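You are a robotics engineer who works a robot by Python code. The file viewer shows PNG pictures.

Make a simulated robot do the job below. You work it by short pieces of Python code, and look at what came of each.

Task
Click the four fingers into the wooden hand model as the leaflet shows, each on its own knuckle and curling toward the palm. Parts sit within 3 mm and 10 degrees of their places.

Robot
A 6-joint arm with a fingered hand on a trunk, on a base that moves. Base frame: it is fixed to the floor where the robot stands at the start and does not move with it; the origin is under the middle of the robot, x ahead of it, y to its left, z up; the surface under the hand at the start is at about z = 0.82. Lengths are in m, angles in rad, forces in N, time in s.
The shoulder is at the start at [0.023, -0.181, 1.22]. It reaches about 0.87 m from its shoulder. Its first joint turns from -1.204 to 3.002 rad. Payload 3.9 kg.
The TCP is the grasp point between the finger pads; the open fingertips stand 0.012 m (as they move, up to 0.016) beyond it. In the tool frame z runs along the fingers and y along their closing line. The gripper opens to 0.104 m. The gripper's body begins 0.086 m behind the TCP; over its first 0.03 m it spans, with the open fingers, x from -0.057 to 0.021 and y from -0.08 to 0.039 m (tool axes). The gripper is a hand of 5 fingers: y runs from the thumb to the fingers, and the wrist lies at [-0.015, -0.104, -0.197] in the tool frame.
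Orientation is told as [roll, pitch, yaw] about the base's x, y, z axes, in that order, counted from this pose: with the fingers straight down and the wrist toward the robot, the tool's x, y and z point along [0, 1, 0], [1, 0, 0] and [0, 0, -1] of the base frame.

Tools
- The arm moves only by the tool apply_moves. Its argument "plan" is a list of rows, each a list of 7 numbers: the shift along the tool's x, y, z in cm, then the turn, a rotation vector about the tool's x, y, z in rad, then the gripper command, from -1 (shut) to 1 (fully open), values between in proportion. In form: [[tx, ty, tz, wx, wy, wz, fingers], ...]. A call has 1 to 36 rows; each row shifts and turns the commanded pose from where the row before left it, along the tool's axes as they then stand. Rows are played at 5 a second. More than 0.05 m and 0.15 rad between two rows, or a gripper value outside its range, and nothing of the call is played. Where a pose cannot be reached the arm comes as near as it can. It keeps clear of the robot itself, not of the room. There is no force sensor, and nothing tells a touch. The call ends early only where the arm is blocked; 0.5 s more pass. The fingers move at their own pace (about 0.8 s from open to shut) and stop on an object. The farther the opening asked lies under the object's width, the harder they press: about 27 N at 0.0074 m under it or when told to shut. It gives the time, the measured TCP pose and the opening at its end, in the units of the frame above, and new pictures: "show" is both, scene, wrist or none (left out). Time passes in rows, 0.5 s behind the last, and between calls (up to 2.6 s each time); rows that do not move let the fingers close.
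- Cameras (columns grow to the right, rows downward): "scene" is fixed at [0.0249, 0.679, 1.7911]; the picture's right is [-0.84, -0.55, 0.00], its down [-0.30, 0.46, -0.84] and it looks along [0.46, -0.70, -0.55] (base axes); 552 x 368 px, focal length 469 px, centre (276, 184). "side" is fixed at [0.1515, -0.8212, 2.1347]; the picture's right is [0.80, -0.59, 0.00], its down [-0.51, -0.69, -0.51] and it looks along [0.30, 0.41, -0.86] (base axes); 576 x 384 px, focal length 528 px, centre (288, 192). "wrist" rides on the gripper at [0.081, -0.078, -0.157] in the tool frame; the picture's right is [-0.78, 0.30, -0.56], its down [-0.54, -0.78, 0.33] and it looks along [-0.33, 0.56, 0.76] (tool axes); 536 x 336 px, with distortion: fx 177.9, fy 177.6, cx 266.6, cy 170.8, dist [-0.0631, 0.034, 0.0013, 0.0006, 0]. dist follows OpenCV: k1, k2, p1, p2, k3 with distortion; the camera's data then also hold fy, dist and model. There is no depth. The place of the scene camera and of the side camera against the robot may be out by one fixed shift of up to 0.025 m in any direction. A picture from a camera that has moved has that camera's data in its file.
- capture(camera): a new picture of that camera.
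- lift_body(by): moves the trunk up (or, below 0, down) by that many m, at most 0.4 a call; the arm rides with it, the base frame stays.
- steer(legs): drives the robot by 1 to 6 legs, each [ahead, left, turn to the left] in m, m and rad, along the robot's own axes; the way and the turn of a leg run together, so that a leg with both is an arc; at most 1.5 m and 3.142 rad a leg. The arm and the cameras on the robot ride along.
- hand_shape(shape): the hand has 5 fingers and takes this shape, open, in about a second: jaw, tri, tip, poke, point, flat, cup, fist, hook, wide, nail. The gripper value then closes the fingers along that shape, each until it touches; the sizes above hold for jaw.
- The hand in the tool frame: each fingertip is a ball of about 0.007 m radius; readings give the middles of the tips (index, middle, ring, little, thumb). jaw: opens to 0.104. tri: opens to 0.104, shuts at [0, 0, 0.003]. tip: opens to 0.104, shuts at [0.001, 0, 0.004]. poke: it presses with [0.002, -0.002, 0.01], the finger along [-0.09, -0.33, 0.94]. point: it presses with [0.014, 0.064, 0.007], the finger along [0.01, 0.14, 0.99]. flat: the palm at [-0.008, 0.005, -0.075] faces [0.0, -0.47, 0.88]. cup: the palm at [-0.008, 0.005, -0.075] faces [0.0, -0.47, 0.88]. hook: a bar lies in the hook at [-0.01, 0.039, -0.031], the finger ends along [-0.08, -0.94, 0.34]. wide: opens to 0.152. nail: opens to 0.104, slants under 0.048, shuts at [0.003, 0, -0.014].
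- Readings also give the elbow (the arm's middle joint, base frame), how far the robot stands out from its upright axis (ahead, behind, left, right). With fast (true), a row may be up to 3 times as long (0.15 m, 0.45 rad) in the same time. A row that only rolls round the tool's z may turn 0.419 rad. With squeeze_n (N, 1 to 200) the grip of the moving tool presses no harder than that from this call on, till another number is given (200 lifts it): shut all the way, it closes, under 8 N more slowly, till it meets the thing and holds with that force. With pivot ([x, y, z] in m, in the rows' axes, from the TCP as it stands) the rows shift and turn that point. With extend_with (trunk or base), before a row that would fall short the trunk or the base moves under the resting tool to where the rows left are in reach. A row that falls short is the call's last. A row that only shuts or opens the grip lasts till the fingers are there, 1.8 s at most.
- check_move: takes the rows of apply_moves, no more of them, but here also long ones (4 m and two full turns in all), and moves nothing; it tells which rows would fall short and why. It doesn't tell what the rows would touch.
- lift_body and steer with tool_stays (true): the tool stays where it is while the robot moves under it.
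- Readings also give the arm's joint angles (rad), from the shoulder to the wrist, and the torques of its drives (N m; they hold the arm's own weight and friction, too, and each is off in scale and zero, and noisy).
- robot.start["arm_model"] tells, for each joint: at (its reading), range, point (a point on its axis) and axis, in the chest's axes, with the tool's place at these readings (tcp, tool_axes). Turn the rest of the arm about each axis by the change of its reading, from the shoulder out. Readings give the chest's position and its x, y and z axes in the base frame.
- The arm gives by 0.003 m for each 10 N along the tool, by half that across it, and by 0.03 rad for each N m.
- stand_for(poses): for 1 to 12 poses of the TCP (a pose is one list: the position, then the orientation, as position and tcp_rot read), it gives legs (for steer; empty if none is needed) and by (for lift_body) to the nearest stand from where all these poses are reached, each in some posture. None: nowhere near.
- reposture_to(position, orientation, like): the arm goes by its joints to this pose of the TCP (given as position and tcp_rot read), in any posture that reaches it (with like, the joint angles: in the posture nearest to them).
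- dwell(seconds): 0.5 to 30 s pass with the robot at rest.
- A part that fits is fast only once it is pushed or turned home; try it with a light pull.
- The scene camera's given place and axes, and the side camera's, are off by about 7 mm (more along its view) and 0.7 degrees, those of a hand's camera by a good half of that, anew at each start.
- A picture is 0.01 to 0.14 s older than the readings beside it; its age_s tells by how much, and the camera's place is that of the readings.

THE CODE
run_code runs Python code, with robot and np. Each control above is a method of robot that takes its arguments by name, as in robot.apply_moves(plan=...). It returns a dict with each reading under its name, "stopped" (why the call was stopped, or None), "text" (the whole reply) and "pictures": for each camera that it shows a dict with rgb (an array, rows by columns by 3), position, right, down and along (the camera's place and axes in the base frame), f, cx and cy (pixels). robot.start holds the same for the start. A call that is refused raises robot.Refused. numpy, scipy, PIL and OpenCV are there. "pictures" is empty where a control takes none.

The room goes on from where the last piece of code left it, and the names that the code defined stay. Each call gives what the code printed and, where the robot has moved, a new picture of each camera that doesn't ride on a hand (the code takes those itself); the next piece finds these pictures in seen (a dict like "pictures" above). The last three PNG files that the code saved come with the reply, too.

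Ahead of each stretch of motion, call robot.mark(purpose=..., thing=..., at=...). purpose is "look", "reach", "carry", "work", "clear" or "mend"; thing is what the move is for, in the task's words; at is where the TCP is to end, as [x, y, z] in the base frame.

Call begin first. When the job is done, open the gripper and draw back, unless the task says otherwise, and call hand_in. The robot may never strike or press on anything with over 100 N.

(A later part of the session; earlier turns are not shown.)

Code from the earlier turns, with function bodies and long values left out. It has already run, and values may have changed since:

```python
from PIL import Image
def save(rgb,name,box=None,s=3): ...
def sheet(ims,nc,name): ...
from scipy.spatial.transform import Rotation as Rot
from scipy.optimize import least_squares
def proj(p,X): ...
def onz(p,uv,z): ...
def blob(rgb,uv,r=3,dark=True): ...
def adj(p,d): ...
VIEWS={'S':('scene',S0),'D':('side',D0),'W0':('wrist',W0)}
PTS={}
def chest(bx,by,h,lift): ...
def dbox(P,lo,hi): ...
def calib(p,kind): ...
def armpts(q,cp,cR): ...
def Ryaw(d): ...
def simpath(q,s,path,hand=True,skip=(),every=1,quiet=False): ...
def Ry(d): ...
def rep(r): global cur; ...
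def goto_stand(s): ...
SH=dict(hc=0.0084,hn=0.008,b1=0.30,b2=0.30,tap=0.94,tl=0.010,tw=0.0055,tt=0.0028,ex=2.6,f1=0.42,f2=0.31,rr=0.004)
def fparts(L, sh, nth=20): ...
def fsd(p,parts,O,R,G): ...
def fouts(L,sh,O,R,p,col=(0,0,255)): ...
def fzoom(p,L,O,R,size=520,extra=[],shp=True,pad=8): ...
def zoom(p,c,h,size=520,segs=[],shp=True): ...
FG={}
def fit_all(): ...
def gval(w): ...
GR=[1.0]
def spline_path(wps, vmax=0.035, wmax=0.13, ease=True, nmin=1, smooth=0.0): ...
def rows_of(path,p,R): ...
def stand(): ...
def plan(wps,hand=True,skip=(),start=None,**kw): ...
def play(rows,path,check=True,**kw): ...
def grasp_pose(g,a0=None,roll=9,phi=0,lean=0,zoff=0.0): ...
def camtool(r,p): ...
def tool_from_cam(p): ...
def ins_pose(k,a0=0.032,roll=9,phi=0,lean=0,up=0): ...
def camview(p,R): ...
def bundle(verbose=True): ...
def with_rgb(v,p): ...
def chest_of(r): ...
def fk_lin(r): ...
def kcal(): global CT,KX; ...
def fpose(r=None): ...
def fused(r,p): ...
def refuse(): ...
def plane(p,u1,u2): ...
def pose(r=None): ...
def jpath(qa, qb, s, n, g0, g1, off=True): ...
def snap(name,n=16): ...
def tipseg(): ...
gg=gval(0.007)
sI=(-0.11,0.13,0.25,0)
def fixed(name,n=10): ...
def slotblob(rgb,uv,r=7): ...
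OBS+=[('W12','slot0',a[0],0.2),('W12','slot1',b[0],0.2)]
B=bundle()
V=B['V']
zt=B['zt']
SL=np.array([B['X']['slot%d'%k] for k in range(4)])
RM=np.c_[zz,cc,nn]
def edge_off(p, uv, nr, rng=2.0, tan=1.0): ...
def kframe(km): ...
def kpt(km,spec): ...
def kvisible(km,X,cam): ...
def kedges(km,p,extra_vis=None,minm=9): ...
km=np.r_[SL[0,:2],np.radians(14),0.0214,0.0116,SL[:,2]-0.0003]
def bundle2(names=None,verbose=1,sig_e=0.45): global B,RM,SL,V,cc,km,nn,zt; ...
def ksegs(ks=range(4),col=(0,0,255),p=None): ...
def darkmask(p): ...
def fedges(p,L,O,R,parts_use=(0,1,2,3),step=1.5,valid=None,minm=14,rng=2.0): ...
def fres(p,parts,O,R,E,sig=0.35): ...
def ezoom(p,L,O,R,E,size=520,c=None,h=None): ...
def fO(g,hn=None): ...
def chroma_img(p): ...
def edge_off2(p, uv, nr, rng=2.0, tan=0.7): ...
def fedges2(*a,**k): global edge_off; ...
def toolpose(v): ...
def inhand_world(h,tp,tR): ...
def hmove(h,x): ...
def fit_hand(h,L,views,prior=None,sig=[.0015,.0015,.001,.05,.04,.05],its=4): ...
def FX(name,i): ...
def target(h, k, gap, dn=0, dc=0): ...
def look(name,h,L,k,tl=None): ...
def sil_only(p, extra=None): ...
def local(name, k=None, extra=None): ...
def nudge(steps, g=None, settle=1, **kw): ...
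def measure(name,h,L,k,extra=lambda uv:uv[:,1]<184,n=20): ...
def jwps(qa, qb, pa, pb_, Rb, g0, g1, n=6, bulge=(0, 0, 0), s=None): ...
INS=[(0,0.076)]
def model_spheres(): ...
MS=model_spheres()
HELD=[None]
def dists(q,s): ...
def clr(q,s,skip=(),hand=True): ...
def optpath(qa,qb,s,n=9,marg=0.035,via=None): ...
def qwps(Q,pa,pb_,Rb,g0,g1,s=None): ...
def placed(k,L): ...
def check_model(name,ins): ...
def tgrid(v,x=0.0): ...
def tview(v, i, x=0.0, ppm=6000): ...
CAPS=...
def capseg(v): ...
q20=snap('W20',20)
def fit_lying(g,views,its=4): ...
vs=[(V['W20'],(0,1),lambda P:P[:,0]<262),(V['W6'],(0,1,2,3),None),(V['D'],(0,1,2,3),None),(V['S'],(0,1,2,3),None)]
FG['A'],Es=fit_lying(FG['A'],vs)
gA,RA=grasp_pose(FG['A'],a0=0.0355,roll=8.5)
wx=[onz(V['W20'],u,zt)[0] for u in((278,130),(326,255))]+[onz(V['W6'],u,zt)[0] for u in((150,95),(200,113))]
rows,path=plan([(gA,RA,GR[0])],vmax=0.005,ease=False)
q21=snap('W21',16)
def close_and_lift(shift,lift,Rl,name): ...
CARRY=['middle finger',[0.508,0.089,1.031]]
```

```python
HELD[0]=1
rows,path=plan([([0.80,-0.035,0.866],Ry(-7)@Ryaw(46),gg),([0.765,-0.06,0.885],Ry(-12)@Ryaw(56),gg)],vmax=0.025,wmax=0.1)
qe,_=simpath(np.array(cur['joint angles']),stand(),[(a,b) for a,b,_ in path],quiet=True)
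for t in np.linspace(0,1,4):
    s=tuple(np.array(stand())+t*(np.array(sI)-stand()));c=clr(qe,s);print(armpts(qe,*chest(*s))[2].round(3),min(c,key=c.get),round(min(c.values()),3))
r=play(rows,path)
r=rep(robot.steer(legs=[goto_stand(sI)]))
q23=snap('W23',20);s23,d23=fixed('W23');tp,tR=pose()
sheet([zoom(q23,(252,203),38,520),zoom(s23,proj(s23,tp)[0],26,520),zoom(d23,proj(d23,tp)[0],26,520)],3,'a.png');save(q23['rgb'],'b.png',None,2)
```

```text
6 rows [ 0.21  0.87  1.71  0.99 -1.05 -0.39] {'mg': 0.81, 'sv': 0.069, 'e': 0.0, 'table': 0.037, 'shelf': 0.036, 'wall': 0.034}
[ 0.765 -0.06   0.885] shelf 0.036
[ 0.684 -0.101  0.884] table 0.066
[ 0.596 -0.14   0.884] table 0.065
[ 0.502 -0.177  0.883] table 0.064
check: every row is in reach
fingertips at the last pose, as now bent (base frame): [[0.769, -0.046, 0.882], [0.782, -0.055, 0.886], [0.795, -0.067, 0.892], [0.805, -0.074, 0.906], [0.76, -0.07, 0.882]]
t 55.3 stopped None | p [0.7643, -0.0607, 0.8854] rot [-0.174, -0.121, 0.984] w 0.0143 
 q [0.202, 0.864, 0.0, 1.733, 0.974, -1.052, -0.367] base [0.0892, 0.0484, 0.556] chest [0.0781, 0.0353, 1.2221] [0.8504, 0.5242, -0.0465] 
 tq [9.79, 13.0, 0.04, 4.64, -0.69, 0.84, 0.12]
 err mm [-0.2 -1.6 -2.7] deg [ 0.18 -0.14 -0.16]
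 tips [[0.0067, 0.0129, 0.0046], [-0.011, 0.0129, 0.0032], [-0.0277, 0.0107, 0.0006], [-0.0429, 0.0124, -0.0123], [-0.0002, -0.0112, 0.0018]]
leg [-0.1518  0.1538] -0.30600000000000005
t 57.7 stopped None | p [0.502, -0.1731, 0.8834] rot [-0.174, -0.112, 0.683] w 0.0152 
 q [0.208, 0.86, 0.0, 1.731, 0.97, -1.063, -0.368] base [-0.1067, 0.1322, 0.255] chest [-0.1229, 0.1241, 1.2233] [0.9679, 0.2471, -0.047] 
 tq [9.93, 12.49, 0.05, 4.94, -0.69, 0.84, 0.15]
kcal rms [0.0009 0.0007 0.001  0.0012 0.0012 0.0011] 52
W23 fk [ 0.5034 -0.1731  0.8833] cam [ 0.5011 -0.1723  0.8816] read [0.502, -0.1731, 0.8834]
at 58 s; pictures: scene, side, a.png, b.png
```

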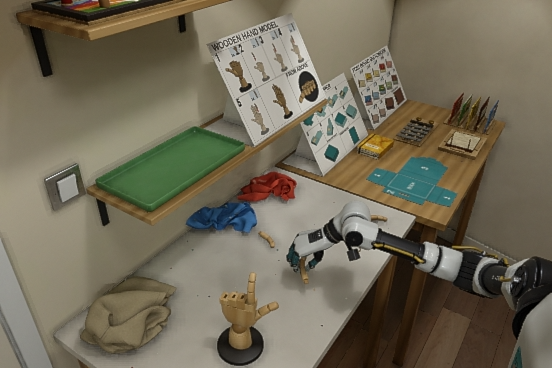

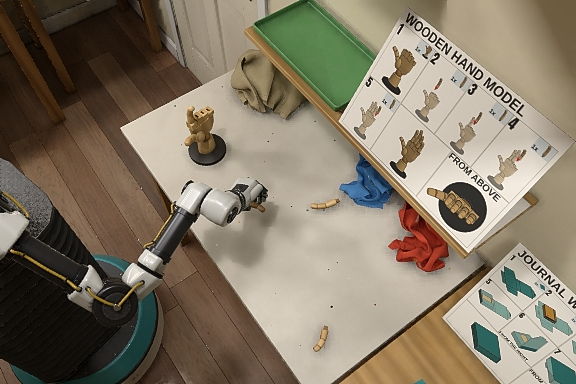

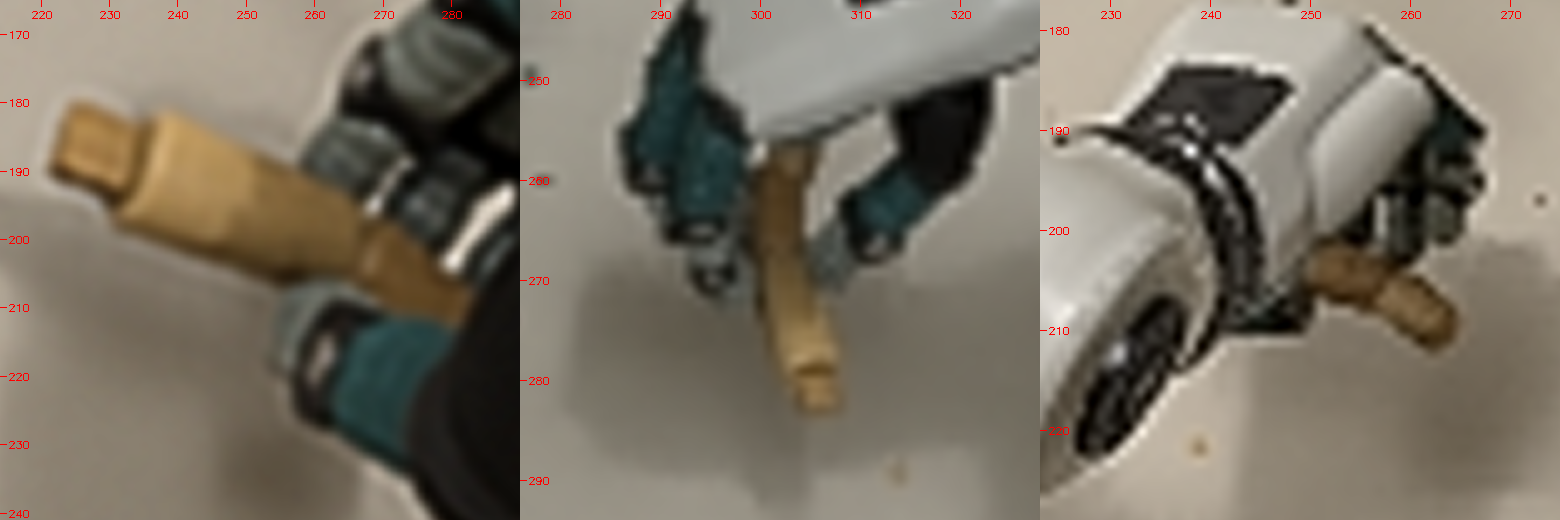

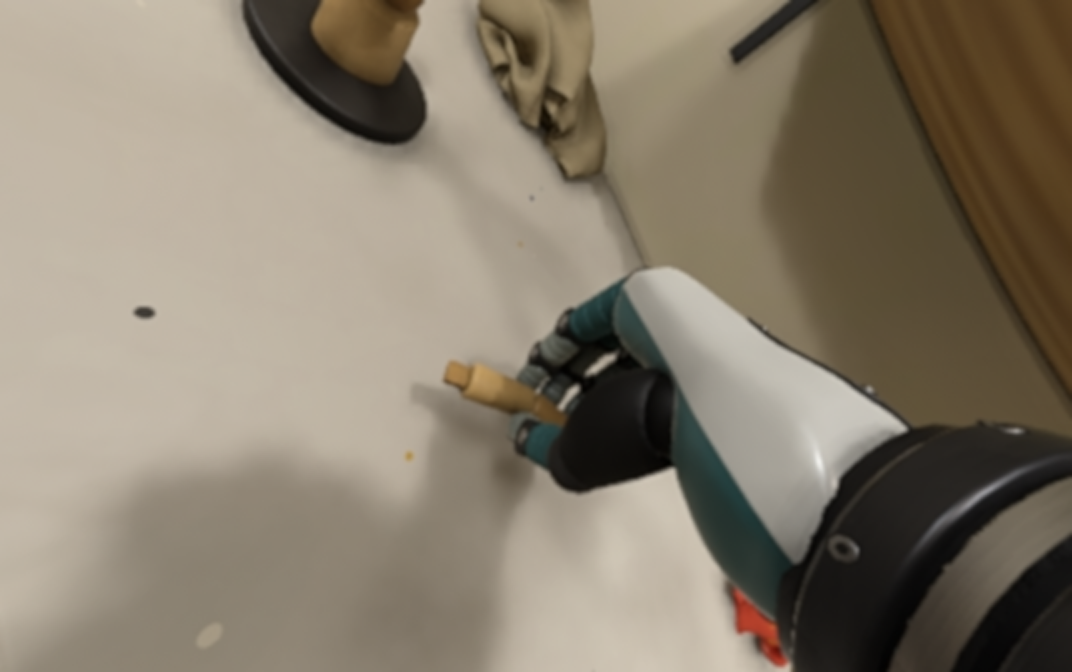

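```python
for n,rr in(('c21',7),('c8',3),('c5',2),('c2',2),('c9',9)):
    uv=proj(q23,PTS[n][0])[0];u,m=blob(q23['rgb'],uv,rr,n!='c9');print(n,uv,u-uv,m)
    if m>8 and np.linalg.norm(u-uv)<3: OBS.append(('W23',n,u,0.3 if rr<7 else 0.5))
bundle2(verbose=0)
tp,tR=toolpose('W22a');O,R=fO(FG['A']);hA0=(tR.T@(O-tp),tR.T@R);print(hA0)
t23=toolpose('W23')
vs=[(V['W23'],t23,(0,1),None),(FX('W23',0),t23,(0,1),lambda P:P[:,1]>273),(FX('W23',1),t23,(2,3),lambda P:(P[:,0]>252)&((P[:,0]>261)|(P[:,1]>206)))]
hA,Es=fit_hand(hmove(hA0,np.array([0,0.0005,0,0,0,0])),0.0875,vs,its=5)
sheet([ezoom(p,0.0875,*inhand_world(hA,*tl),E,520,c,h_) for (p,tl,_,_),E,c,h_ in zip(vs,Es,[(248,196),(303,271),(256,205)],[30,16,12])],3,'a.png')
```

```text
c21 [ 71.3734 156.4628] [ 0.4171 -0.6535] 124.66376533622429
c8 [203.882  228.1461] [ 0.2049 -0.5128] 37.599206349206376
c5 [259.7531 122.2234] [-0.0365 -0.5302] 12.050000000000002
c2 [265.319   99.2515] [ 0.1128 -0.6391] 29.427777777777806
c9 [103.8556 317.8908] [ 0.4148 -0.5574] 22.52987785155538
cost 64.6 554 zt 0.8201 wrist [-0.0002  0.0015  0.0051  0.0003 -0.0002  0.0037] 
 km [0.4917 0.0844 0.2473 0.0212 0.0121 0.9906 0.9957 0.9906 0.9826] dz 0.00040116429127824254 
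 sd [0.0006 0.0006 0.0036 0.0001 0.0001 0.0005 0.0005 0.0005 0.0006]
(array([ 0.0367, -0.0062,  0.0032]), array([[-0.9892, -0.1466,  0.0006],
       [ 0.1465, -0.9892, -0.0062],
       [ 0.0015, -0.0061,  1.    ]]))
dx [-0.0002  0.0025 -0.0001  0.0263 -0.0297 -0.0044  0.4703] 
 sd [0.0002 0.0002 0.0004 0.0432 0.0154 0.0066 0.081 ] cost 39.0/114 
 tenon tip [ 0.0466 -0.0049  0.0041] base [ 0.0364 -0.0034  0.0038] a [-0.9882  0.1512 -0.024 ] n [-0.0293 -0.0324  0.999 ]
at 58 s; pictures: a.png
```

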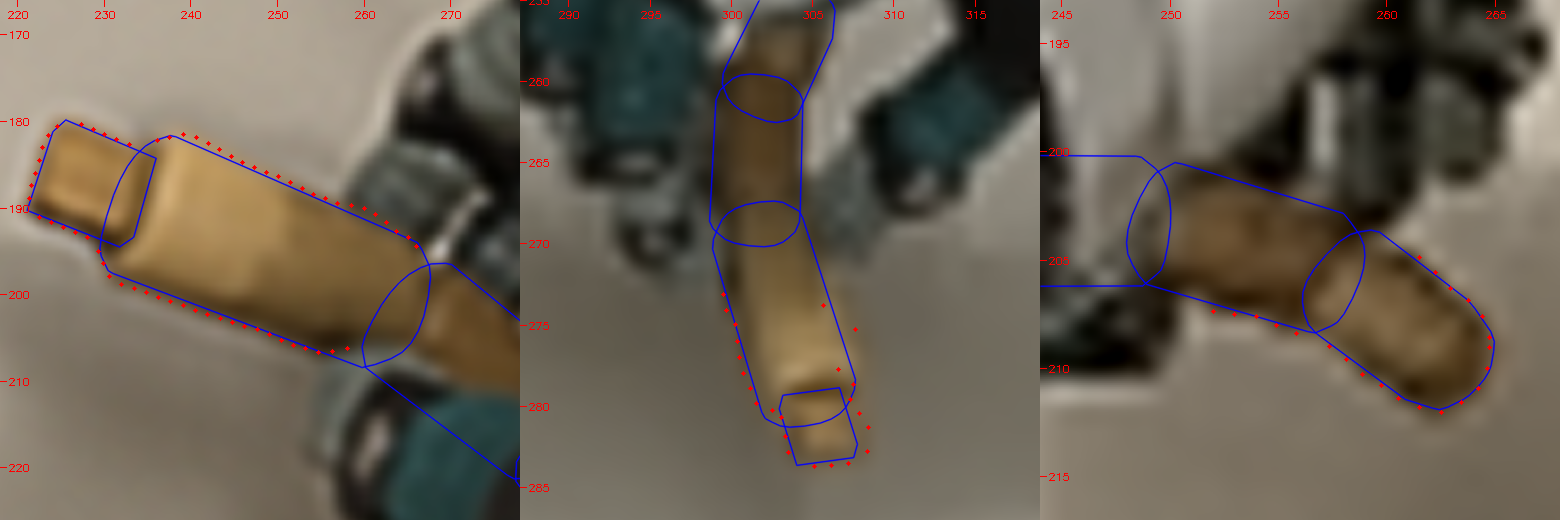

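```python
def caps_pts(open_=0.0):
    P=[];N=[]
    for k,c in CAPS.items():
        c=np.array(c,float);c[:,1]+=(-1 if k=='thumb' else 1)*open_*np.array([1,0.85,0.5,0])
        for i in range(3):
            for t in np.linspace(0,1,6)[:-1 if i<2 else None]: P.append(c[i]+(c[i+1]-c[i])*t);N.append(k)
    for x in np.linspace(-0.048,0.014,6):
        for s in np.linspace(-0.07,0.03,9): P.append([x,0.005+0.88*s+0.47*0.01,-0.075+0.47*s-0.88*0.01,0.01]);N.append('palm')
    for p in([-0.015,-0.045,-0.125,0.037],[-0.015,-0.07,-0.155,0.04],[0.05,-0.078,-0.16,0.015],[0.085,-0.083,-0.165,0.026]): P.append(p);N.append('body')
    return np.array(P),np.array(N)
def fing_pts(L,n=16,t0=0.12):
    J=fparts(L,SH)[1];ts=np.linspace(t0,3-0.006/(L*0.27),n);P=np.c_[[np.interp(ts,range(4),J[:,i]) for i in range(3)]].T
    return np.c_[P,0.0084*SH['tap']**np.clip(ts-0.5,0,3)]
def fine_clear(tp,tR,h=None,L=None,open_=0.0):
    P,N=caps_pts(open_)
    X=(tp+P[:,:3]@tR.T-SL[0])@RM;r=P[:,3];S0_=(SL-SL[0])@RM
    if h is not None:
        F=fing_pts(L);Fh=(tp+(h[0]+F[:,:3]@h[1].T)@tR.T-SL[0])@RM;X=np.r_[X,Fh];r=np.r_[r,F[:,3]-0.0004];N=np.r_[N,['held']*len(F)]
    O=np.concatenate([fing_pts(L_)+np.r_[S0_[k],0] for k,L_ in INS]+[np.c_[(MS[:5,:3]-SL[0])@RM,MS[:5,3]]])
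    d=(np.linalg.norm(X[:,None]-O[None,:,:3],axis=2)-O[:,3]).min(1)-r
    for k in range(4):
        db=dbox(X,S0_[k]+[-0.08,-km[4],-km[3]/2],S0_[k]+[0,km[4],km[3]/2])-r;db[N=='held']=1;d=np.minimum(d,db)
    return {k:d[N==k].min() for k in dict.fromkeys(N)}
def thread_pose(h,k,gap,x):
    # x: shift c, shift n (m), roll about n, tilt of the hand from above, lean about a (rad); turns about the TCP
    p,R=target(h,k,gap,x[1],x[0]);return p,Rot.from_rotvec(RM@[x[4],-x[3],x[2]]).as_matrix()@R
def thread_plan(h,L,k,gaps):
    sc=np.array([.001,.001,.02,.02,.02]);n=len(gaps)
    from functools import lru_cache
    @lru_cache(maxsize=9000)
    def pen(i,x):
        c=fine_clear(*thread_pose(h,k,gaps[i],np.array(x)*sc),h,L);want=0.009+0.1*max(0,gaps[i]-0.06)
        return np.array([max(0,want-v)/0.001*(1+max(0,0.005-v)/0.002) for v in c.values()])
    def res(y):
        Y=np.r_[np.zeros((2,5)),y.reshape(-1,5)]
        return np.r_[np.diff(Y,2,axis=0).ravel()*0.9,np.diff(Y,axis=0).ravel()*0.25,Y[:,4]*0.3,np.concatenate([pen(i,tuple(Y[i+1])) for i in range(1,n)])]
    y0=np.array([[max(0,g-0.015)*0.35,max(0,g-0.015)*0.03,0,0,0] for g in gaps[1:]])/sc
    Y=np.r_[np.zeros((1,5)),least_squares(res,y0.ravel(),max_nfev=40).x.reshape(-1,5)]*sc;out=[]
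    for g,x in zip(gaps,Y):
        pr=thread_pose(h,k,g,x);c=fine_clear(*pr,h,L);out.append(pr);print('gap %.0f'%(g*1e3),(x[:2]*1e3).round(1),np.degrees(x[2:]).round(1),{str(a):round(float(v)*1e3,1) for a,v in c.items() if v<0.012})
    return out
print({str(a):round(float(v)*1e3,1) for a,v in fine_clear(*target(hA,1,-0.003),hA,0.0875).items()})
TP=thread_plan(hA,0.0875,1,np.arange(0.0153,0.1,0.01))
_=simpath(np.array([0.15,0.46,0,2.09,1.42,-0.63,-2.2]),stand(),TP,hand=False)
```

```text
{'thumb': 4.2, 'index': 6.3, 'middle': 9.7, 'ring': 8.1, 'little': 9.4, 'palm': 33.8, 'body': 45.8, 'held': 4.9}
gap 15 [0. 0.] [0. 0. 0.] {'thumb': -2.9, 'index': 10.6, 'held': 4.9}
gap 25 [9.9 6.4] [ 1.2 -0.1  3. ] {'thumb': 4.8, 'index': 7.3, 'held': 11.8}
gap 35 [17.  11.4] [2.6 0.1 3.5] {'index': 8.4}
gap 45 [22.3 15.2] [3.8 0.3 2.9] {'index': 11.9}
gap 55 [26.5 18.2] [4.7 0.4 2. ] {}
gap 65 [29.8 20.6] [5.4 0.6 1.2] {}
gap 75 [32.6 22.6] [5.9 0.7 0.6] {}
gap 85 [35.  24.4] [6.4 0.7 0.1] {}
gap 95 [37.2 26. ] [ 6.9  0.8 -0.4] {}
0 [0.51  0.087 1.048] [ 0.21  0.45  2.08  1.26 -0.65 -2.  ] e 0.0000 mg 0.44 sv 0.048 self 0.074
1 [0.519 0.079 1.058] [ 0.25  0.54  2.02  1.45 -0.64 -2.07] e 0.0001 mg 0.49 sv 0.044 model 0.088
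2 [0.525 0.073 1.068] [ 0.27  0.58  2.    1.51 -0.63 -2.06] e 0.0000 mg 0.51 sv 0.043 model 0.095
3 [0.53  0.069 1.078] [ 0.29  0.59  2.    1.5  -0.62 -2.02] e 0.0000 mg 0.51 sv 0.043 model 0.1
4 [0.534 0.065 1.088] [ 0.31  0.59  2.    1.47 -0.61 -1.97] e 0.0000 mg 0.51 sv 0.043 model 0.102
5 [0.537 0.063 1.098] [ 0.32  0.59  2.01  1.43 -0.61 -1.91] e 0.0000 mg 0.50 sv 0.043 model 0.104
6 [0.54  0.061 1.108] [ 0.34  0.59  2.02  1.39 -0.61 -1.86] e 0.0000 mg 0.50 sv 0.044 model 0.107
7 [0.542 0.059 1.118] [ 0.35  0.59  2.02  1.36 -0.62 -1.81] e 0.0000 mg 0.49 sv 0.045 model 0.11
8 [0.544 0.057 1.128] [ 0.37  0.59  2.03  1.33 -0.62 -1.77] e 0.0000 mg 0.49 sv 0.046 model 0.114
at 58 s; pictures: none, as the robot has not moved
```

```python
CAPS['thumb'][0]=(0,-0.012,0.002,.007)
def target2(h,k,gap,roll=0,lean=0,dc=0,dn=0,phi=0):
    # like target, but turned about the tenon's tip (or the slot's mouth once inside)
    p,R=target(h,k,gap,dn,dc);piv=SL[k]+RM@[max(gap-SH['tl'],(gap-SH['tl'])/2),dc,dn];dR=Rot.from_rotvec(RM@np.radians([lean,-phi,roll])).as_matrix()
    return piv+dR@(p-piv),dR@R
for gap in(0.0153,0.0103,0.005,0.0,-0.003):
    for roll,lean in((0,0),(3,0),(5,0),(7,0),(5,3),(5,-3)):
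        c=fine_clear(*target2(hA,1,gap,roll,lean),hA,0.0875);print('gap %.0f roll %d lean %d'%(gap*1e3,roll,lean),{str(a):round(float(v)*1e3,1) for a,v in c.items() if v<0.008})
```

```text
gap 15 roll 0 lean 0 {'thumb': -2.9, 'held': 4.9}
gap 15 roll 3 lean 0 {'thumb': -0.4, 'held': 4.9}
gap 15 roll 5 lean 0 {'thumb': 1.1, 'held': 5.0}
gap 15 roll 7 lean 0 {'thumb': 2.7, 'index': 7.0, 'held': 5.0}
gap 15 roll 5 lean 3 {'thumb': 2.2, 'index': 7.3, 'held': 5.0}
gap 15 roll 5 lean -3 {'thumb': 0.0, 'held': 4.9}
gap 10 roll 0 lean 0 {'thumb': -0.2, 'held': 4.8}
gap 10 roll 3 lean 0 {'thumb': 2.2, 'index': 7.9, 'held': 4.9}
gap 10 roll 5 lean 0 {'thumb': 3.7, 'index': 6.8, 'held': 4.9}
gap 10 roll 7 lean 0 {'thumb': 5.4, 'index': 5.8, 'held': 4.9}
gap 10 roll 5 lean 3 {'thumb': 4.8, 'index': 6.1, 'held': 4.9}
gap 10 roll 5 lean -3 {'thumb': 2.7, 'index': 7.6, 'held': 4.8}
gap 5 roll 0 lean 0 {'thumb': 1.7, 'held': 4.8}
gap 5 roll 3 lean 0 {'thumb': 3.8, 'index': 6.7, 'held': 4.8}
gap 5 roll 5 lean 0 {'thumb': 5.3, 'index': 5.7, 'ring': 7.9, 'held': 4.8}
gap 5 roll 7 lean 0 {'thumb': 6.8, 'index': 4.8, 'middle': 7.1, 'ring': 6.3, 'held': 4.8}
gap 5 roll 5 lean 3 {'thumb': 6.4, 'index': 4.9, 'middle': 7.8, 'ring': 7.6, 'held': 4.8}
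gap 5 roll 5 lean -3 {'thumb': 4.2, 'index': 6.5, 'ring': 8.0, 'held': 4.8}
gap 0 roll 0 lean 0 {'thumb': 2.9, 'index': 7.0, 'held': 4.8}
gap 0 roll 3 lean 0 {'thumb': 5.0, 'index': 5.6, 'ring': 7.3, 'held': 4.8}
gap 0 roll 5 lean 0 {'thumb': 6.4, 'index': 4.7, 'middle': 7.3, 'ring': 5.8, 'little': 7.7, 'held': 4.8}
gap 0 roll 7 lean 0 {'thumb': 7.8, 'index': 3.8, 'middle': 6.1, 'ring': 4.4, 'little': 6.6, 'held': 4.8}
gap 0 roll 5 lean 3 {'thumb': 7.4, 'index': 3.9, 'middle': 6.7, 'ring': 5.5, 'little': 7.5, 'held': 4.8}
gap 0 roll 5 lean -3 {'thumb': 5.4, 'index': 5.5, 'middle': 7.9, 'ring': 6.1, 'little': 8.0, 'held': 4.8}
gap -3 roll 0 lean 0 {'thumb': 3.7, 'index': 6.3, 'held': 4.9}
gap -3 roll 3 lean 0 {'thumb': 5.8, 'index': 5.0, 'middle': 8.0, 'ring': 6.0, 'little': 6.7, 'held': 4.9}
gap -3 roll 5 lean 0 {'thumb': 7.1, 'index': 4.2, 'middle': 6.8, 'ring': 4.6, 'little': 5.2, 'held': 4.9}
gap -3 roll 7 lean 0 {'index': 3.4, 'middle': 5.6, 'ring': 3.2, 'little': 3.9, 'held': 4.9}
gap -3 roll 5 lean 3 {'index': 3.3, 'middle': 6.2, 'ring': 4.2, 'little': 4.9, 'held': 4.9}
gap -3 roll 5 lean -3 {'thumb': 6.1, 'index': 5.0, 'middle': 7.4, 'ring': 4.9, 'little': 5.4, 'held': 4.9}
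at 58 s; pictures: none, as the robot has not moved
```

```python
HOV=dict(roll=6,lean=1)
def thread_pose(h,k,gap,x):
    p,R=target2(h,k,0.014,**HOV);return p+RM@[gap-0.014,x[0],x[1]],Rot.from_rotvec(RM@[x[4],-x[3],x[2]]).as_matrix()@R
TP=thread_plan(hA,0.0875,1,np.arange(0.014,0.09,0.01))
qt,_=simpath(np.array([0.15,0.46,0,2.09,1.42,-0.63,-2.2]),stand(),TP,hand=False,every=7)
Q=optpath(np.array(cur['joint angles']),qt,stand(),via=[0,0.1,0,0.15,0,0,0])
rows,path=plan(qwps(Q,pose()[0],*TP[-1],gg,gg),vmax=0.035,wmax=0.125)
_=simpath(np.array(cur['joint angles']),stand(),[(a,b) for a,b,_ in path],every=2)
print([round(min(fine_clear(a,b,hA,0.0875).values())*1e3) for a,b,_ in path])
rows.append([0,0,0,0,0,0,gg]);print(robot.check_move(plan=rows)['text'])
```

```text
gap 14 [0. 0.] [0. 0. 0.] {'thumb': 2.9, 'index': 6.9, 'middle': 11.1, 'held': 5.1}
gap 24 [6.  3.7] [ 1.3 -0.9  1.8] {'thumb': 5.0, 'index': 6.4, 'held': 9.4}
gap 34 [10.5  6.5] [ 2.4 -1.7  2.1] {'thumb': 9.5, 'index': 9.0}
gap 44 [13.9  8.7] [ 3.3 -2.3  1.8] {}
gap 54 [16.7 10.4] [ 4.  -2.7  1.3] {}
gap 64 [18.9 11.9] [ 4.5 -3.1  0.8] {}
gap 74 [20.9 13.1] [ 5.  -3.5  0.3] {}
gap 84 [22.8 14.3] [ 5.5 -3.8 -0.1] {}
0 [0.511 0.082 1.046] [ 0.19  0.5   2.04  1.44 -0.56 -2.05] e 0.0000 mg 0.47 sv 0.040 model 0.076
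7 [0.531 0.063 1.116] [ 0.29  0.61  2.03  1.56 -0.48 -1.98] e 0.0000 mg 0.48 sv 0.032 model 0.105
15 rows [ 0.29  0.61  2.03  1.56 -0.48 -1.98] {'mg': 0.48, 'sv': 0.032, 'e': 0.0001, 'model': 0.025}
0 [ 0.508 -0.166  0.892] [ 0.2   0.88  1.73  1.01 -1.02 -0.42] e 0.0000 mg 0.78 sv 0.068 table 0.072
2 [ 0.524 -0.136  0.929] [ 0.23  0.88  1.79  1.08 -0.96 -0.6 ] e 0.0000 mg 0.73 sv 0.068 table 0.104
4 [ 0.538 -0.104  0.968] [ 0.26  0.88  1.83  1.16 -0.89 -0.79] e 0.0000 mg 0.68 sv 0.066 model 0.115
6 [ 0.548 -0.072  1.007] [ 0.29  0.87  1.87  1.24 -0.82 -0.99] e 0.0000 mg 0.64 sv 0.060 model 0.078
8 [ 0.554 -0.039  1.044] [ 0.32  0.84  1.91  1.32 -0.74 -1.22] e 0.0000 mg 0.61 sv 0.054 model 0.049
10 [ 0.554 -0.005  1.078] [ 0.33  0.79  1.95  1.39 -0.65 -1.45] e 0.0000 mg 0.57 sv 0.047 model 0.035
12 [0.545 0.033 1.103] [ 0.32  0.7   1.99  1.48 -0.56 -1.74] e 0.0001 mg 0.52 sv 0.039 model 0.035
14 [0.531 0.063 1.116] [ 0.29  0.61  2.03  1.56 -0.48 -1.98] e 0.0000 mg 0.48 sv 0.032 model 0.025
[163, 149, 136, 127, 119, 107, 92, 80, 70, 59, 49, 43, 39, 32, 32]
every row is in reach
fingertips at the last pose, as now bent (base frame): [[0.529, 0.079, 1.114], [0.529, 0.073, 1.13], [0.528, 0.065, 1.146], [0.517, 0.057, 1.159], [0.535, 0.054, 1.112]]
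at 58 s; pictures: scene, side
```

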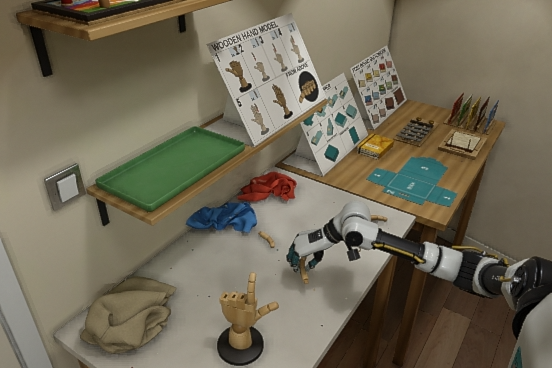

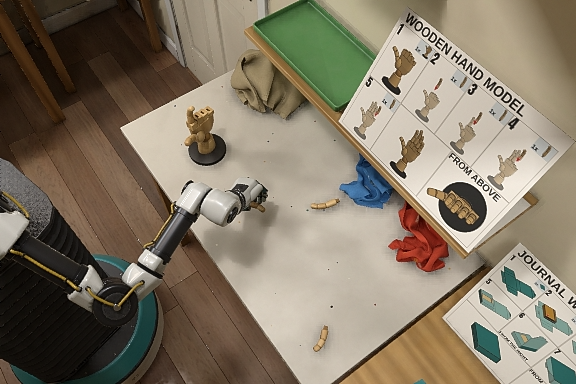

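```python
def addphi(TP,g,phi): return [(p,Rot.from_rotvec(RM@[0,-np.radians(phi)*np.clip((gi-g[2])/(g[-1]-g[2]),0,1),0]).as_matrix()@R) for (p,R),gi in zip(TP,g)]
TP=addphi(TP,np.arange(0.014,0.09,0.01),12);print([round(min(fine_clear(a,b,hA,0.0875).values())*1e3,1) for a,b in TP])
qt,_=simpath(np.array([0.15,0.46,0,2.09,1.42,-0.63,-2.2]),stand(),TP,hand=False,every=7)
Q=optpath(np.array(cur['joint angles']),qt,stand(),via=[0,0.1,0,0.15,0,0,0])
rows,path=plan(qwps(Q,pose()[0],*TP[-1],gg,gg),vmax=0.035,wmax=0.125)
cl=[round(min(fine_clear(a,b,hA,0.0875).values())*1e3) for a,b,_ in path];print(cl)
rows.append([0,0,0,0,0,0,gg]);c=robot.check_move(plan=rows)['text'];print(c[:60])
if min(cl)>20 and c.startswith('every'):
    r=play(rows,path,check=False)
    q24=snap('W24',24);fixed('W24');tp,tR=toolpose('W24');O,R=inhand_world(hA,tp,tR)
    def insegs(p): return sum([fouts(L,SH,SL[k],RM,p,(0,255,255))[1:] for k,L in INS],[])
    sheet([zoom(q24,(200,185),62,780,ksegs(p=q24)+insegs(q24)+fouts(0.0875,SH,O,R,q24,(255,0,0))[:2]),zoom(q24,(200,185),62,780)]+[zoom(p,proj(p,SL[1]+[0,0,.08])[0],h_,780,fouts(0.0875,SH,O,R,p,(255,0,0))) for p,h_ in((FX('W24',0),42),(FX('W24',1),30))],2,'a.png')
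```

```text
[np.float64(2.9), np.float64(5.0), np.float64(9.0), np.float64(13.6), np.float64(14.8), np.float64(16.2), np.float64(20.3), np.float64(26.5)]
0 [0.511 0.082 1.046] [ 0.19  0.5   2.04  1.44 -0.56 -2.05] e 0.0000 mg 0.47 sv 0.040 model 0.076
7 [0.531 0.063 1.116] [ 0.35  0.58  2.07  1.23 -0.67 -1.55] e 0.0000 mg 0.44 sv 0.050 model 0.117
13 rows [ 0.35  0.58  2.07  1.23 -0.67 -1.55] {'mg': 0.44, 'sv': 0.05, 'e': 0.0, 'model': 0.019}
[162, 146, 132, 121, 110, 92, 76, 64, 53, 44, 38, 26, 26]
every row is in reach
fingertips at the last pose, as now be
t 60.7 stopped None | p [0.5314, 0.0651, 1.114] rot [-1.408, -0.354, 1.814] w 0.0153 
 q [0.363, 0.539, 0.0, 2.075, 1.206, -0.702, -1.555] base [-0.1067, 0.1322, 0.255] chest [-0.1233, 0.1263, 1.2231] [0.9679, 0.247, -0.0471] 
 tq [11.32, 7.14, 0.14, 5.23, -0.33, 1.17, 0.18]
 err mm [ 1.6  2.5 -1.3] deg [-0.02 -0.16 -0.01]
 tips [[0.0067, 0.0129, 0.0046], [-0.0115, 0.0127, 0.0035], [-0.0274, 0.0115, 0.0007], [-0.0429, 0.0124, -0.0123], [-0.0002, -0.0112, 0.0018]]
kcal rms [0.0009 0.0007 0.001  0.0012 0.0012 0.0011] 54
W24 fk [0.532  0.0657 1.1144] cam [0.5305 0.0661 1.1142] read [0.5314, 0.0651, 1.114]
at 61 s; pictures: scene, side, a.png
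```

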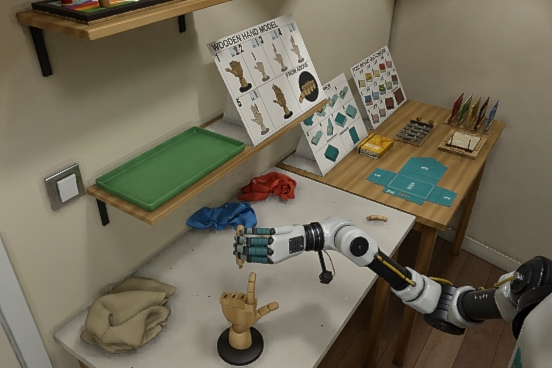

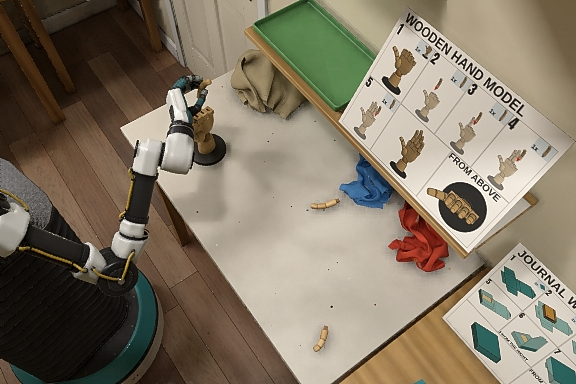

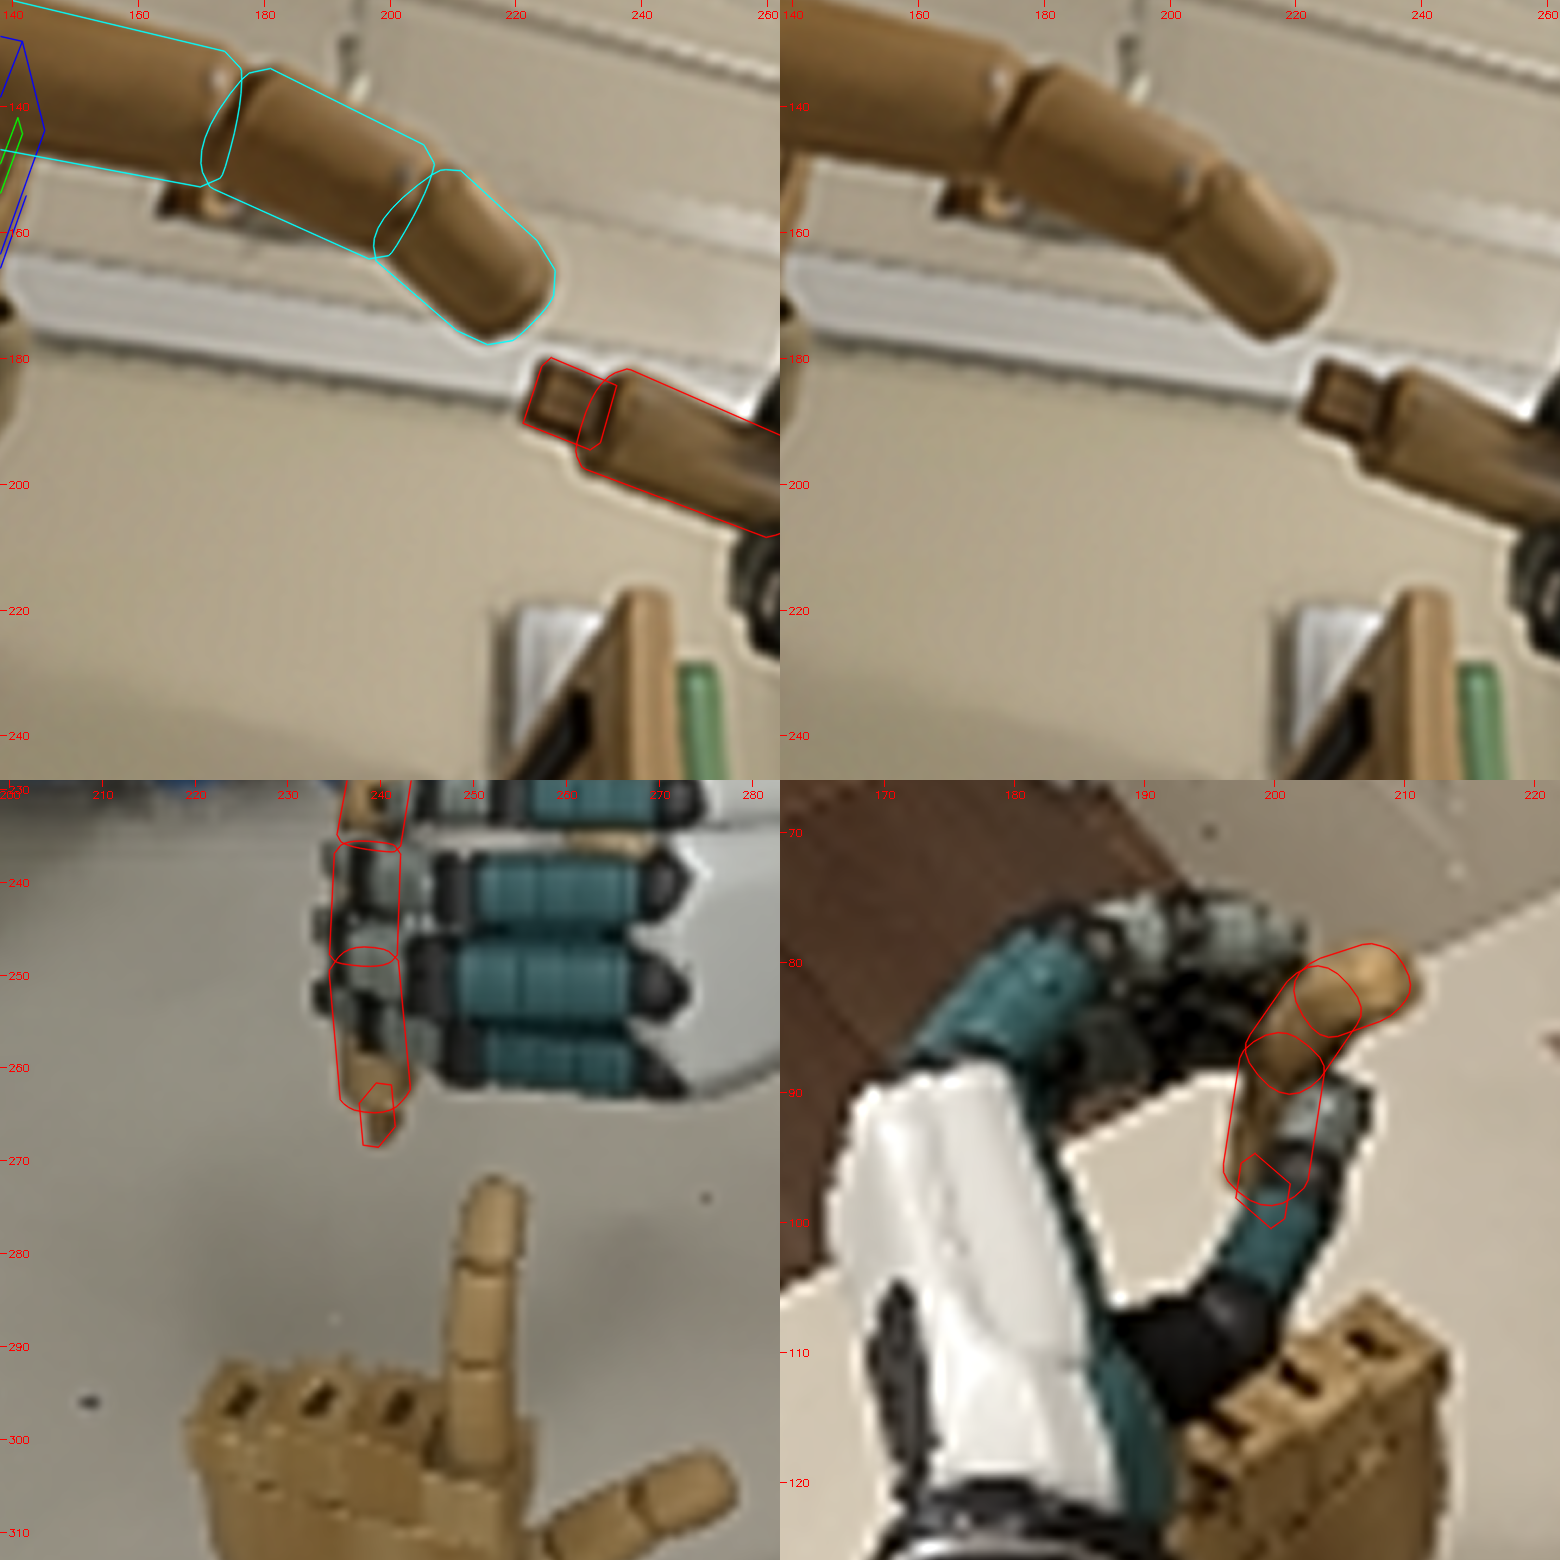

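```python
def local2(name,h,L,verbose=True):
    base=calib(VIEWS[name][1],'wrist');x=np.zeros(7);sg=np.array([.0006]*3+[.0012]*3+[0.3]);ch=chroma_img(base);lum=base['rgb'].mean(2)
    for it in range(3):
        q=adj(base,x[:6]);tp_,tR_=tool_from_cam(adj(q,-B['C']['wrist']))
        others=[(L_,SL[k],RM) for k,L_ in INS]+([(L,*inhand_world(h,tp_,tR_))] if h is not None else [])
        def free(P,skip=-1):
            ok=(P[:,0]>5)&(P[:,0]<530)&(P[:,1]>5)&(P[:,1]<330)
            for j,(L_,O_,R_) in enumerate(others):
                if j!=skip: ok&=fsd(q,fparts(L_,SH)[0][(1 if j<len(INS) else 0):],O_,R_,P)>2.5
            return ok
        def bright(P):
            o=np.zeros(len(P),bool)
            for d in((3,0),(-3,0),(0,3),(0,-3),(2,2),(-2,2),(2,-2),(-2,-2)):
                u=np.round(P+d).astype(int).clip([0,0],[535,335]);o|=(ch[u[:,1],u[:,0]]<0.12)&(lum[u[:,1],u[:,0]]>120)
            return o
        sp,uv,nr,m=kedges(km,q,sil_only(q,free),minm=20)
        Es=[fedges2(q,L_,SL[k],RM,parts_use=(1,2,3),step=2.5,valid=lambda P,j=j:free(P,j)&bright(P)) for j,(k,L_) in enumerate(INS)]
        def res(x):
            q=adj(base,x[:6]);return np.r_[((proj(q,kpt(km,sp))-uv)*nr).sum(1)/0.4,np.concatenate([fres(q,fparts(L_,SH)[0],SL[k],RM,E,0.5)-x[6]/0.55 for (k,L_),E in zip(INS,Es)]),x/sg]
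        r=least_squares(res,x,x_scale=sg,loss='soft_l1');x=r.x
    V[name]=adj(base,x[:6])
    if verbose: print('local',len(m),[sum(len(e[1]) for e in E) for E in Es],x,'cost %.1f'%r.cost)
local2('W24',hA,0.0875);t24=toolpose('W24')
vs=[(V['W24'],t24,(0,1),None),(FX('W24',0),t24,(0,1),lambda P:P[:,1]>260),(FX('W24',0),t24,(3,),lambda P:P[:,1]<229),(FX('W24',1),t24,(3,),lambda P:P[:,0]>205)]
hA,Es=fit_hand(hA,0.0875,vs,sig=[.0007,.0007,.0007,.04,.02,.02])
sheet([ezoom(p,0.0875,*inhand_world(hA,*tl),E,400,c,h_) for (p,tl,_,_),E,c,h_ in zip(vs,Es,[(248,196),(239,262),(240,228),(206,83)],[30,10,10,10])],4,'b.png')
gaps=np.arange(0.014,0.09,0.01);TP=addphi(thread_plan(hA,0.0875,1,gaps),gaps,12)
rows,path=plan([(p,R,gg) for p,R in TP[-2::-1]],hand=False,start=t24,vmax=0.009,wmax=0.05)
cl=[round(min(fine_clear(a,b,hA,0.0875).values())*1e3,1) for a,b,_ in path];print(np.array(cl))
rows.append([0,0,0,0,0,0,gg]);print(robot.check_move(plan=rows)['text'][:80])
```

```text
local 12 [72] [ 0.0006  0.0008 -0.0015  0.0005  0.0001 -0.0004  0.4264] cost 24.3
dx [ 0.     -0.      0.001   0.0113  0.0188  0.0015  0.2133] 
 sd [0.0001 0.0001 0.0002 0.0326 0.0048 0.0038 0.0738] cost 29.3/114 
 tenon tip [ 0.0466 -0.0049  0.0042] base [ 0.0364 -0.0034  0.0042] a [-0.9887  0.1499 -0.0037] n [-0.0104 -0.0437  0.999 ]
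gap 14 [0. 0.] [0. 0. 0.] {'thumb': 2.8, 'index': 6.2, 'middle': 10.0, 'ring': 11.1, 'held': 5.1}
gap 24 [5.8 4.7] [ 1.3 -0.6  1.8] {'thumb': 5.0, 'index': 6.3, 'held': 10.2}
gap 34 [10.   8.2] [ 2.3 -1.   2.1] {'thumb': 9.5, 'index': 9.2}
gap 44 [13.3 11. ] [ 3.1 -1.3  1.8] {}
gap 54 [16.  13.2] [ 3.8 -1.6  1.3] {}
gap 64 [18.2 15.1] [ 4.3 -1.8  0.8] {}
gap 74 [20.1 16.7] [ 4.8 -2.   0.3] {}
gap 84 [21.9 18.2] [ 5.2 -2.2 -0.1] {}
10 rows [ 0.19  0.52  2.04  1.5  -0.55 -2.11] {'mg': 0.45, 'sv': 0.035, 'e': 0.0}
[24.3 20.9 18.1 17.  15.8 11.5  7.9  5.   3.4  2.8]
every row is in reach
fingertips at the last pose, as now bent (base frame): [[0
at 61 s; pictures: scene, side, b.png
```

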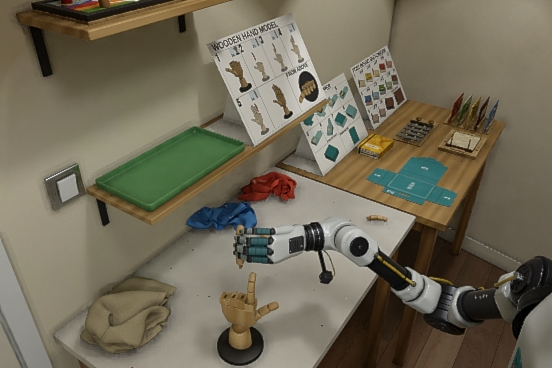

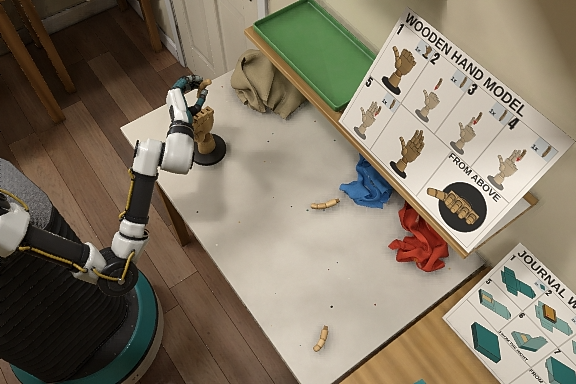

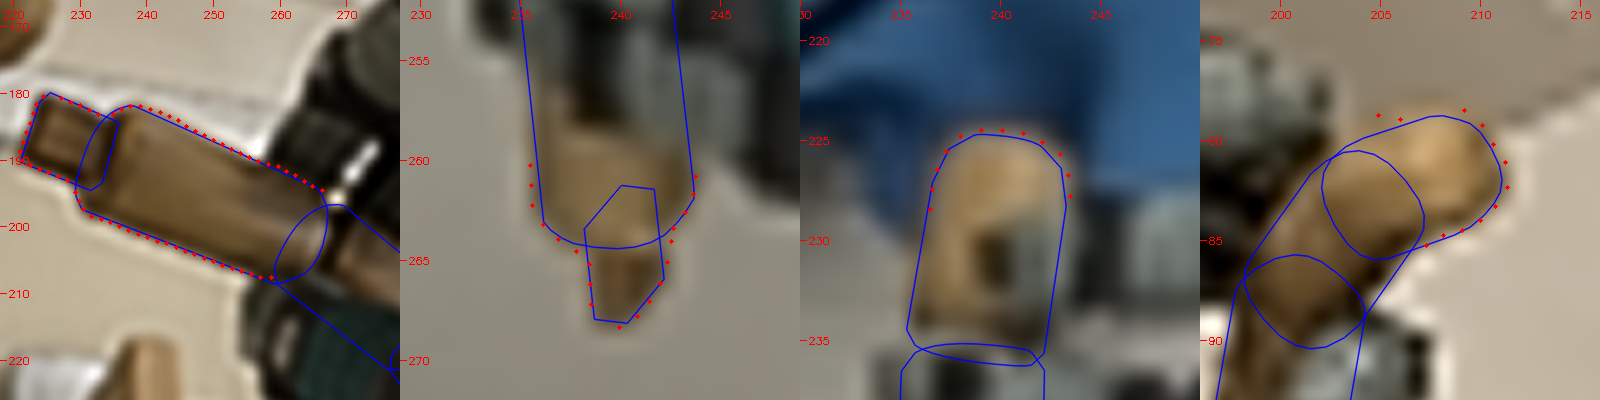

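```python
wp=[(p,R,gg) for p,R in TP[-2:0:-1]]+[(TP[0][0]+RM@[0.0005,0.001,0.0007],TP[0][1],gg)]
rows,path=plan(wp,hand=False,start=t24,vmax=0.009,wmax=0.05);rows.append([0,0,0,0,0,0,gg])
r=play(rows,path,check=False)
def look(name,h,L,k,tl=None):
    q=V[name];tp,tR=tl or toolpose(name);O,R=inhand_world(h,tp,tR);s,d=FX(name,0),FX(name,1)
    print('tenon tip rel slot (a,c,n) mm',((O+R@[-SH['tl'],0,0]-SL[k])@RM*1e3).round(1),'shoulder',((O-SL[k])@RM*1e3).round(1),'tilt deg',np.degrees(Rot.from_matrix(RM.T@R).as_rotvec()).round(1))
    fp=fpose();O2,R2_=inhand_world(h,*fp);print('   by joints',((O2+R2_@[-SH['tl'],0,0]-SL[k])@RM*1e3).round(1),'room',{str(a):round(float(v)*1e3,1) for a,v in fine_clear(tp,tR,h,L).items() if v<0.009})
    c=proj(q,SL[k]+[0,0,.012])[0]
    sheet([zoom(q,c,44,700,ksegs(p=q)+insegs(q)+fouts(L,SH,O,R,q,(255,0,0))[:2]),zoom(q,c,44,700),
      zoom(s,proj(s,SL[k]+[0,0,.045])[0],26,700,ksegs(p=s)+insegs(s)[2::3]+fouts(L,SH,O,R,s,(255,0,0))[::3]),zoom(d,proj(d,SL[k]+[0,0,.03])[0],22,700,ksegs(p=d)+insegs(d)[2::3]+fouts(L,SH,O,R,d,(255,0,0))[::3])],2,'a.png')
def measure(name,h,L,k,n=20):
    snap(name,n);fixed(name,6);local2(name,h,L);look(name,h,L,k)
measure('W25',hA,0.0875,1)
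```

```text
10 rows [ 0.19  0.52  2.03  1.5  -0.55 -2.11] {'mg': 0.45, 'sv': 0.035, 'e': 0.0}
t 63.0 stopped None | p [0.5081, 0.0801, 1.048] rot [-1.566, -0.26, 1.881] w 0.0154 
 q [0.195, 0.499, 0.0, 2.047, 1.461, -0.571, -2.077] base [-0.1067, 0.1322, 0.255] chest [-0.1237, 0.1262, 1.2231] [0.9679, 0.2471, -0.0468] 
 tq [9.09, 6.11, 0.26, 6.41, -0.18, 0.84, 0.24]
 err mm [-1.5  0.7  1.6] deg [0.1  0.35 0.2 ]
 tips [[0.0054, 0.0124, 0.0033], [-0.0115, 0.0127, 0.0035], [-0.0274, 0.0115, 0.0007], [-0.0429, 0.0124, -0.0123], [0.0, -0.012, 0.002]]
kcal rms [0.0009 0.0008 0.001  0.0012 0.0013 0.0011] 56
W25 fk [0.5095 0.0813 1.0479] cam [0.5097 0.0799 1.0482] read [0.5081, 0.0801, 1.048]
local 21 [18] [ 0.0001  0.0004  0.      0.     -0.0001 -0.0001  0.403 ] cost 6.5
tenon tip rel slot (a,c,n) mm [ 6.2  0.6 -0.9] shoulder [16.4  1.7 -0.8] tilt deg [ 1.2 -0.3  6.2]
   by joints [ 5.9 -0.1 -1. ] room {'thumb': 2.0, 'index': 5.8, 'held': 4.2}
at 63 s; pictures: scene, side, a.png
```

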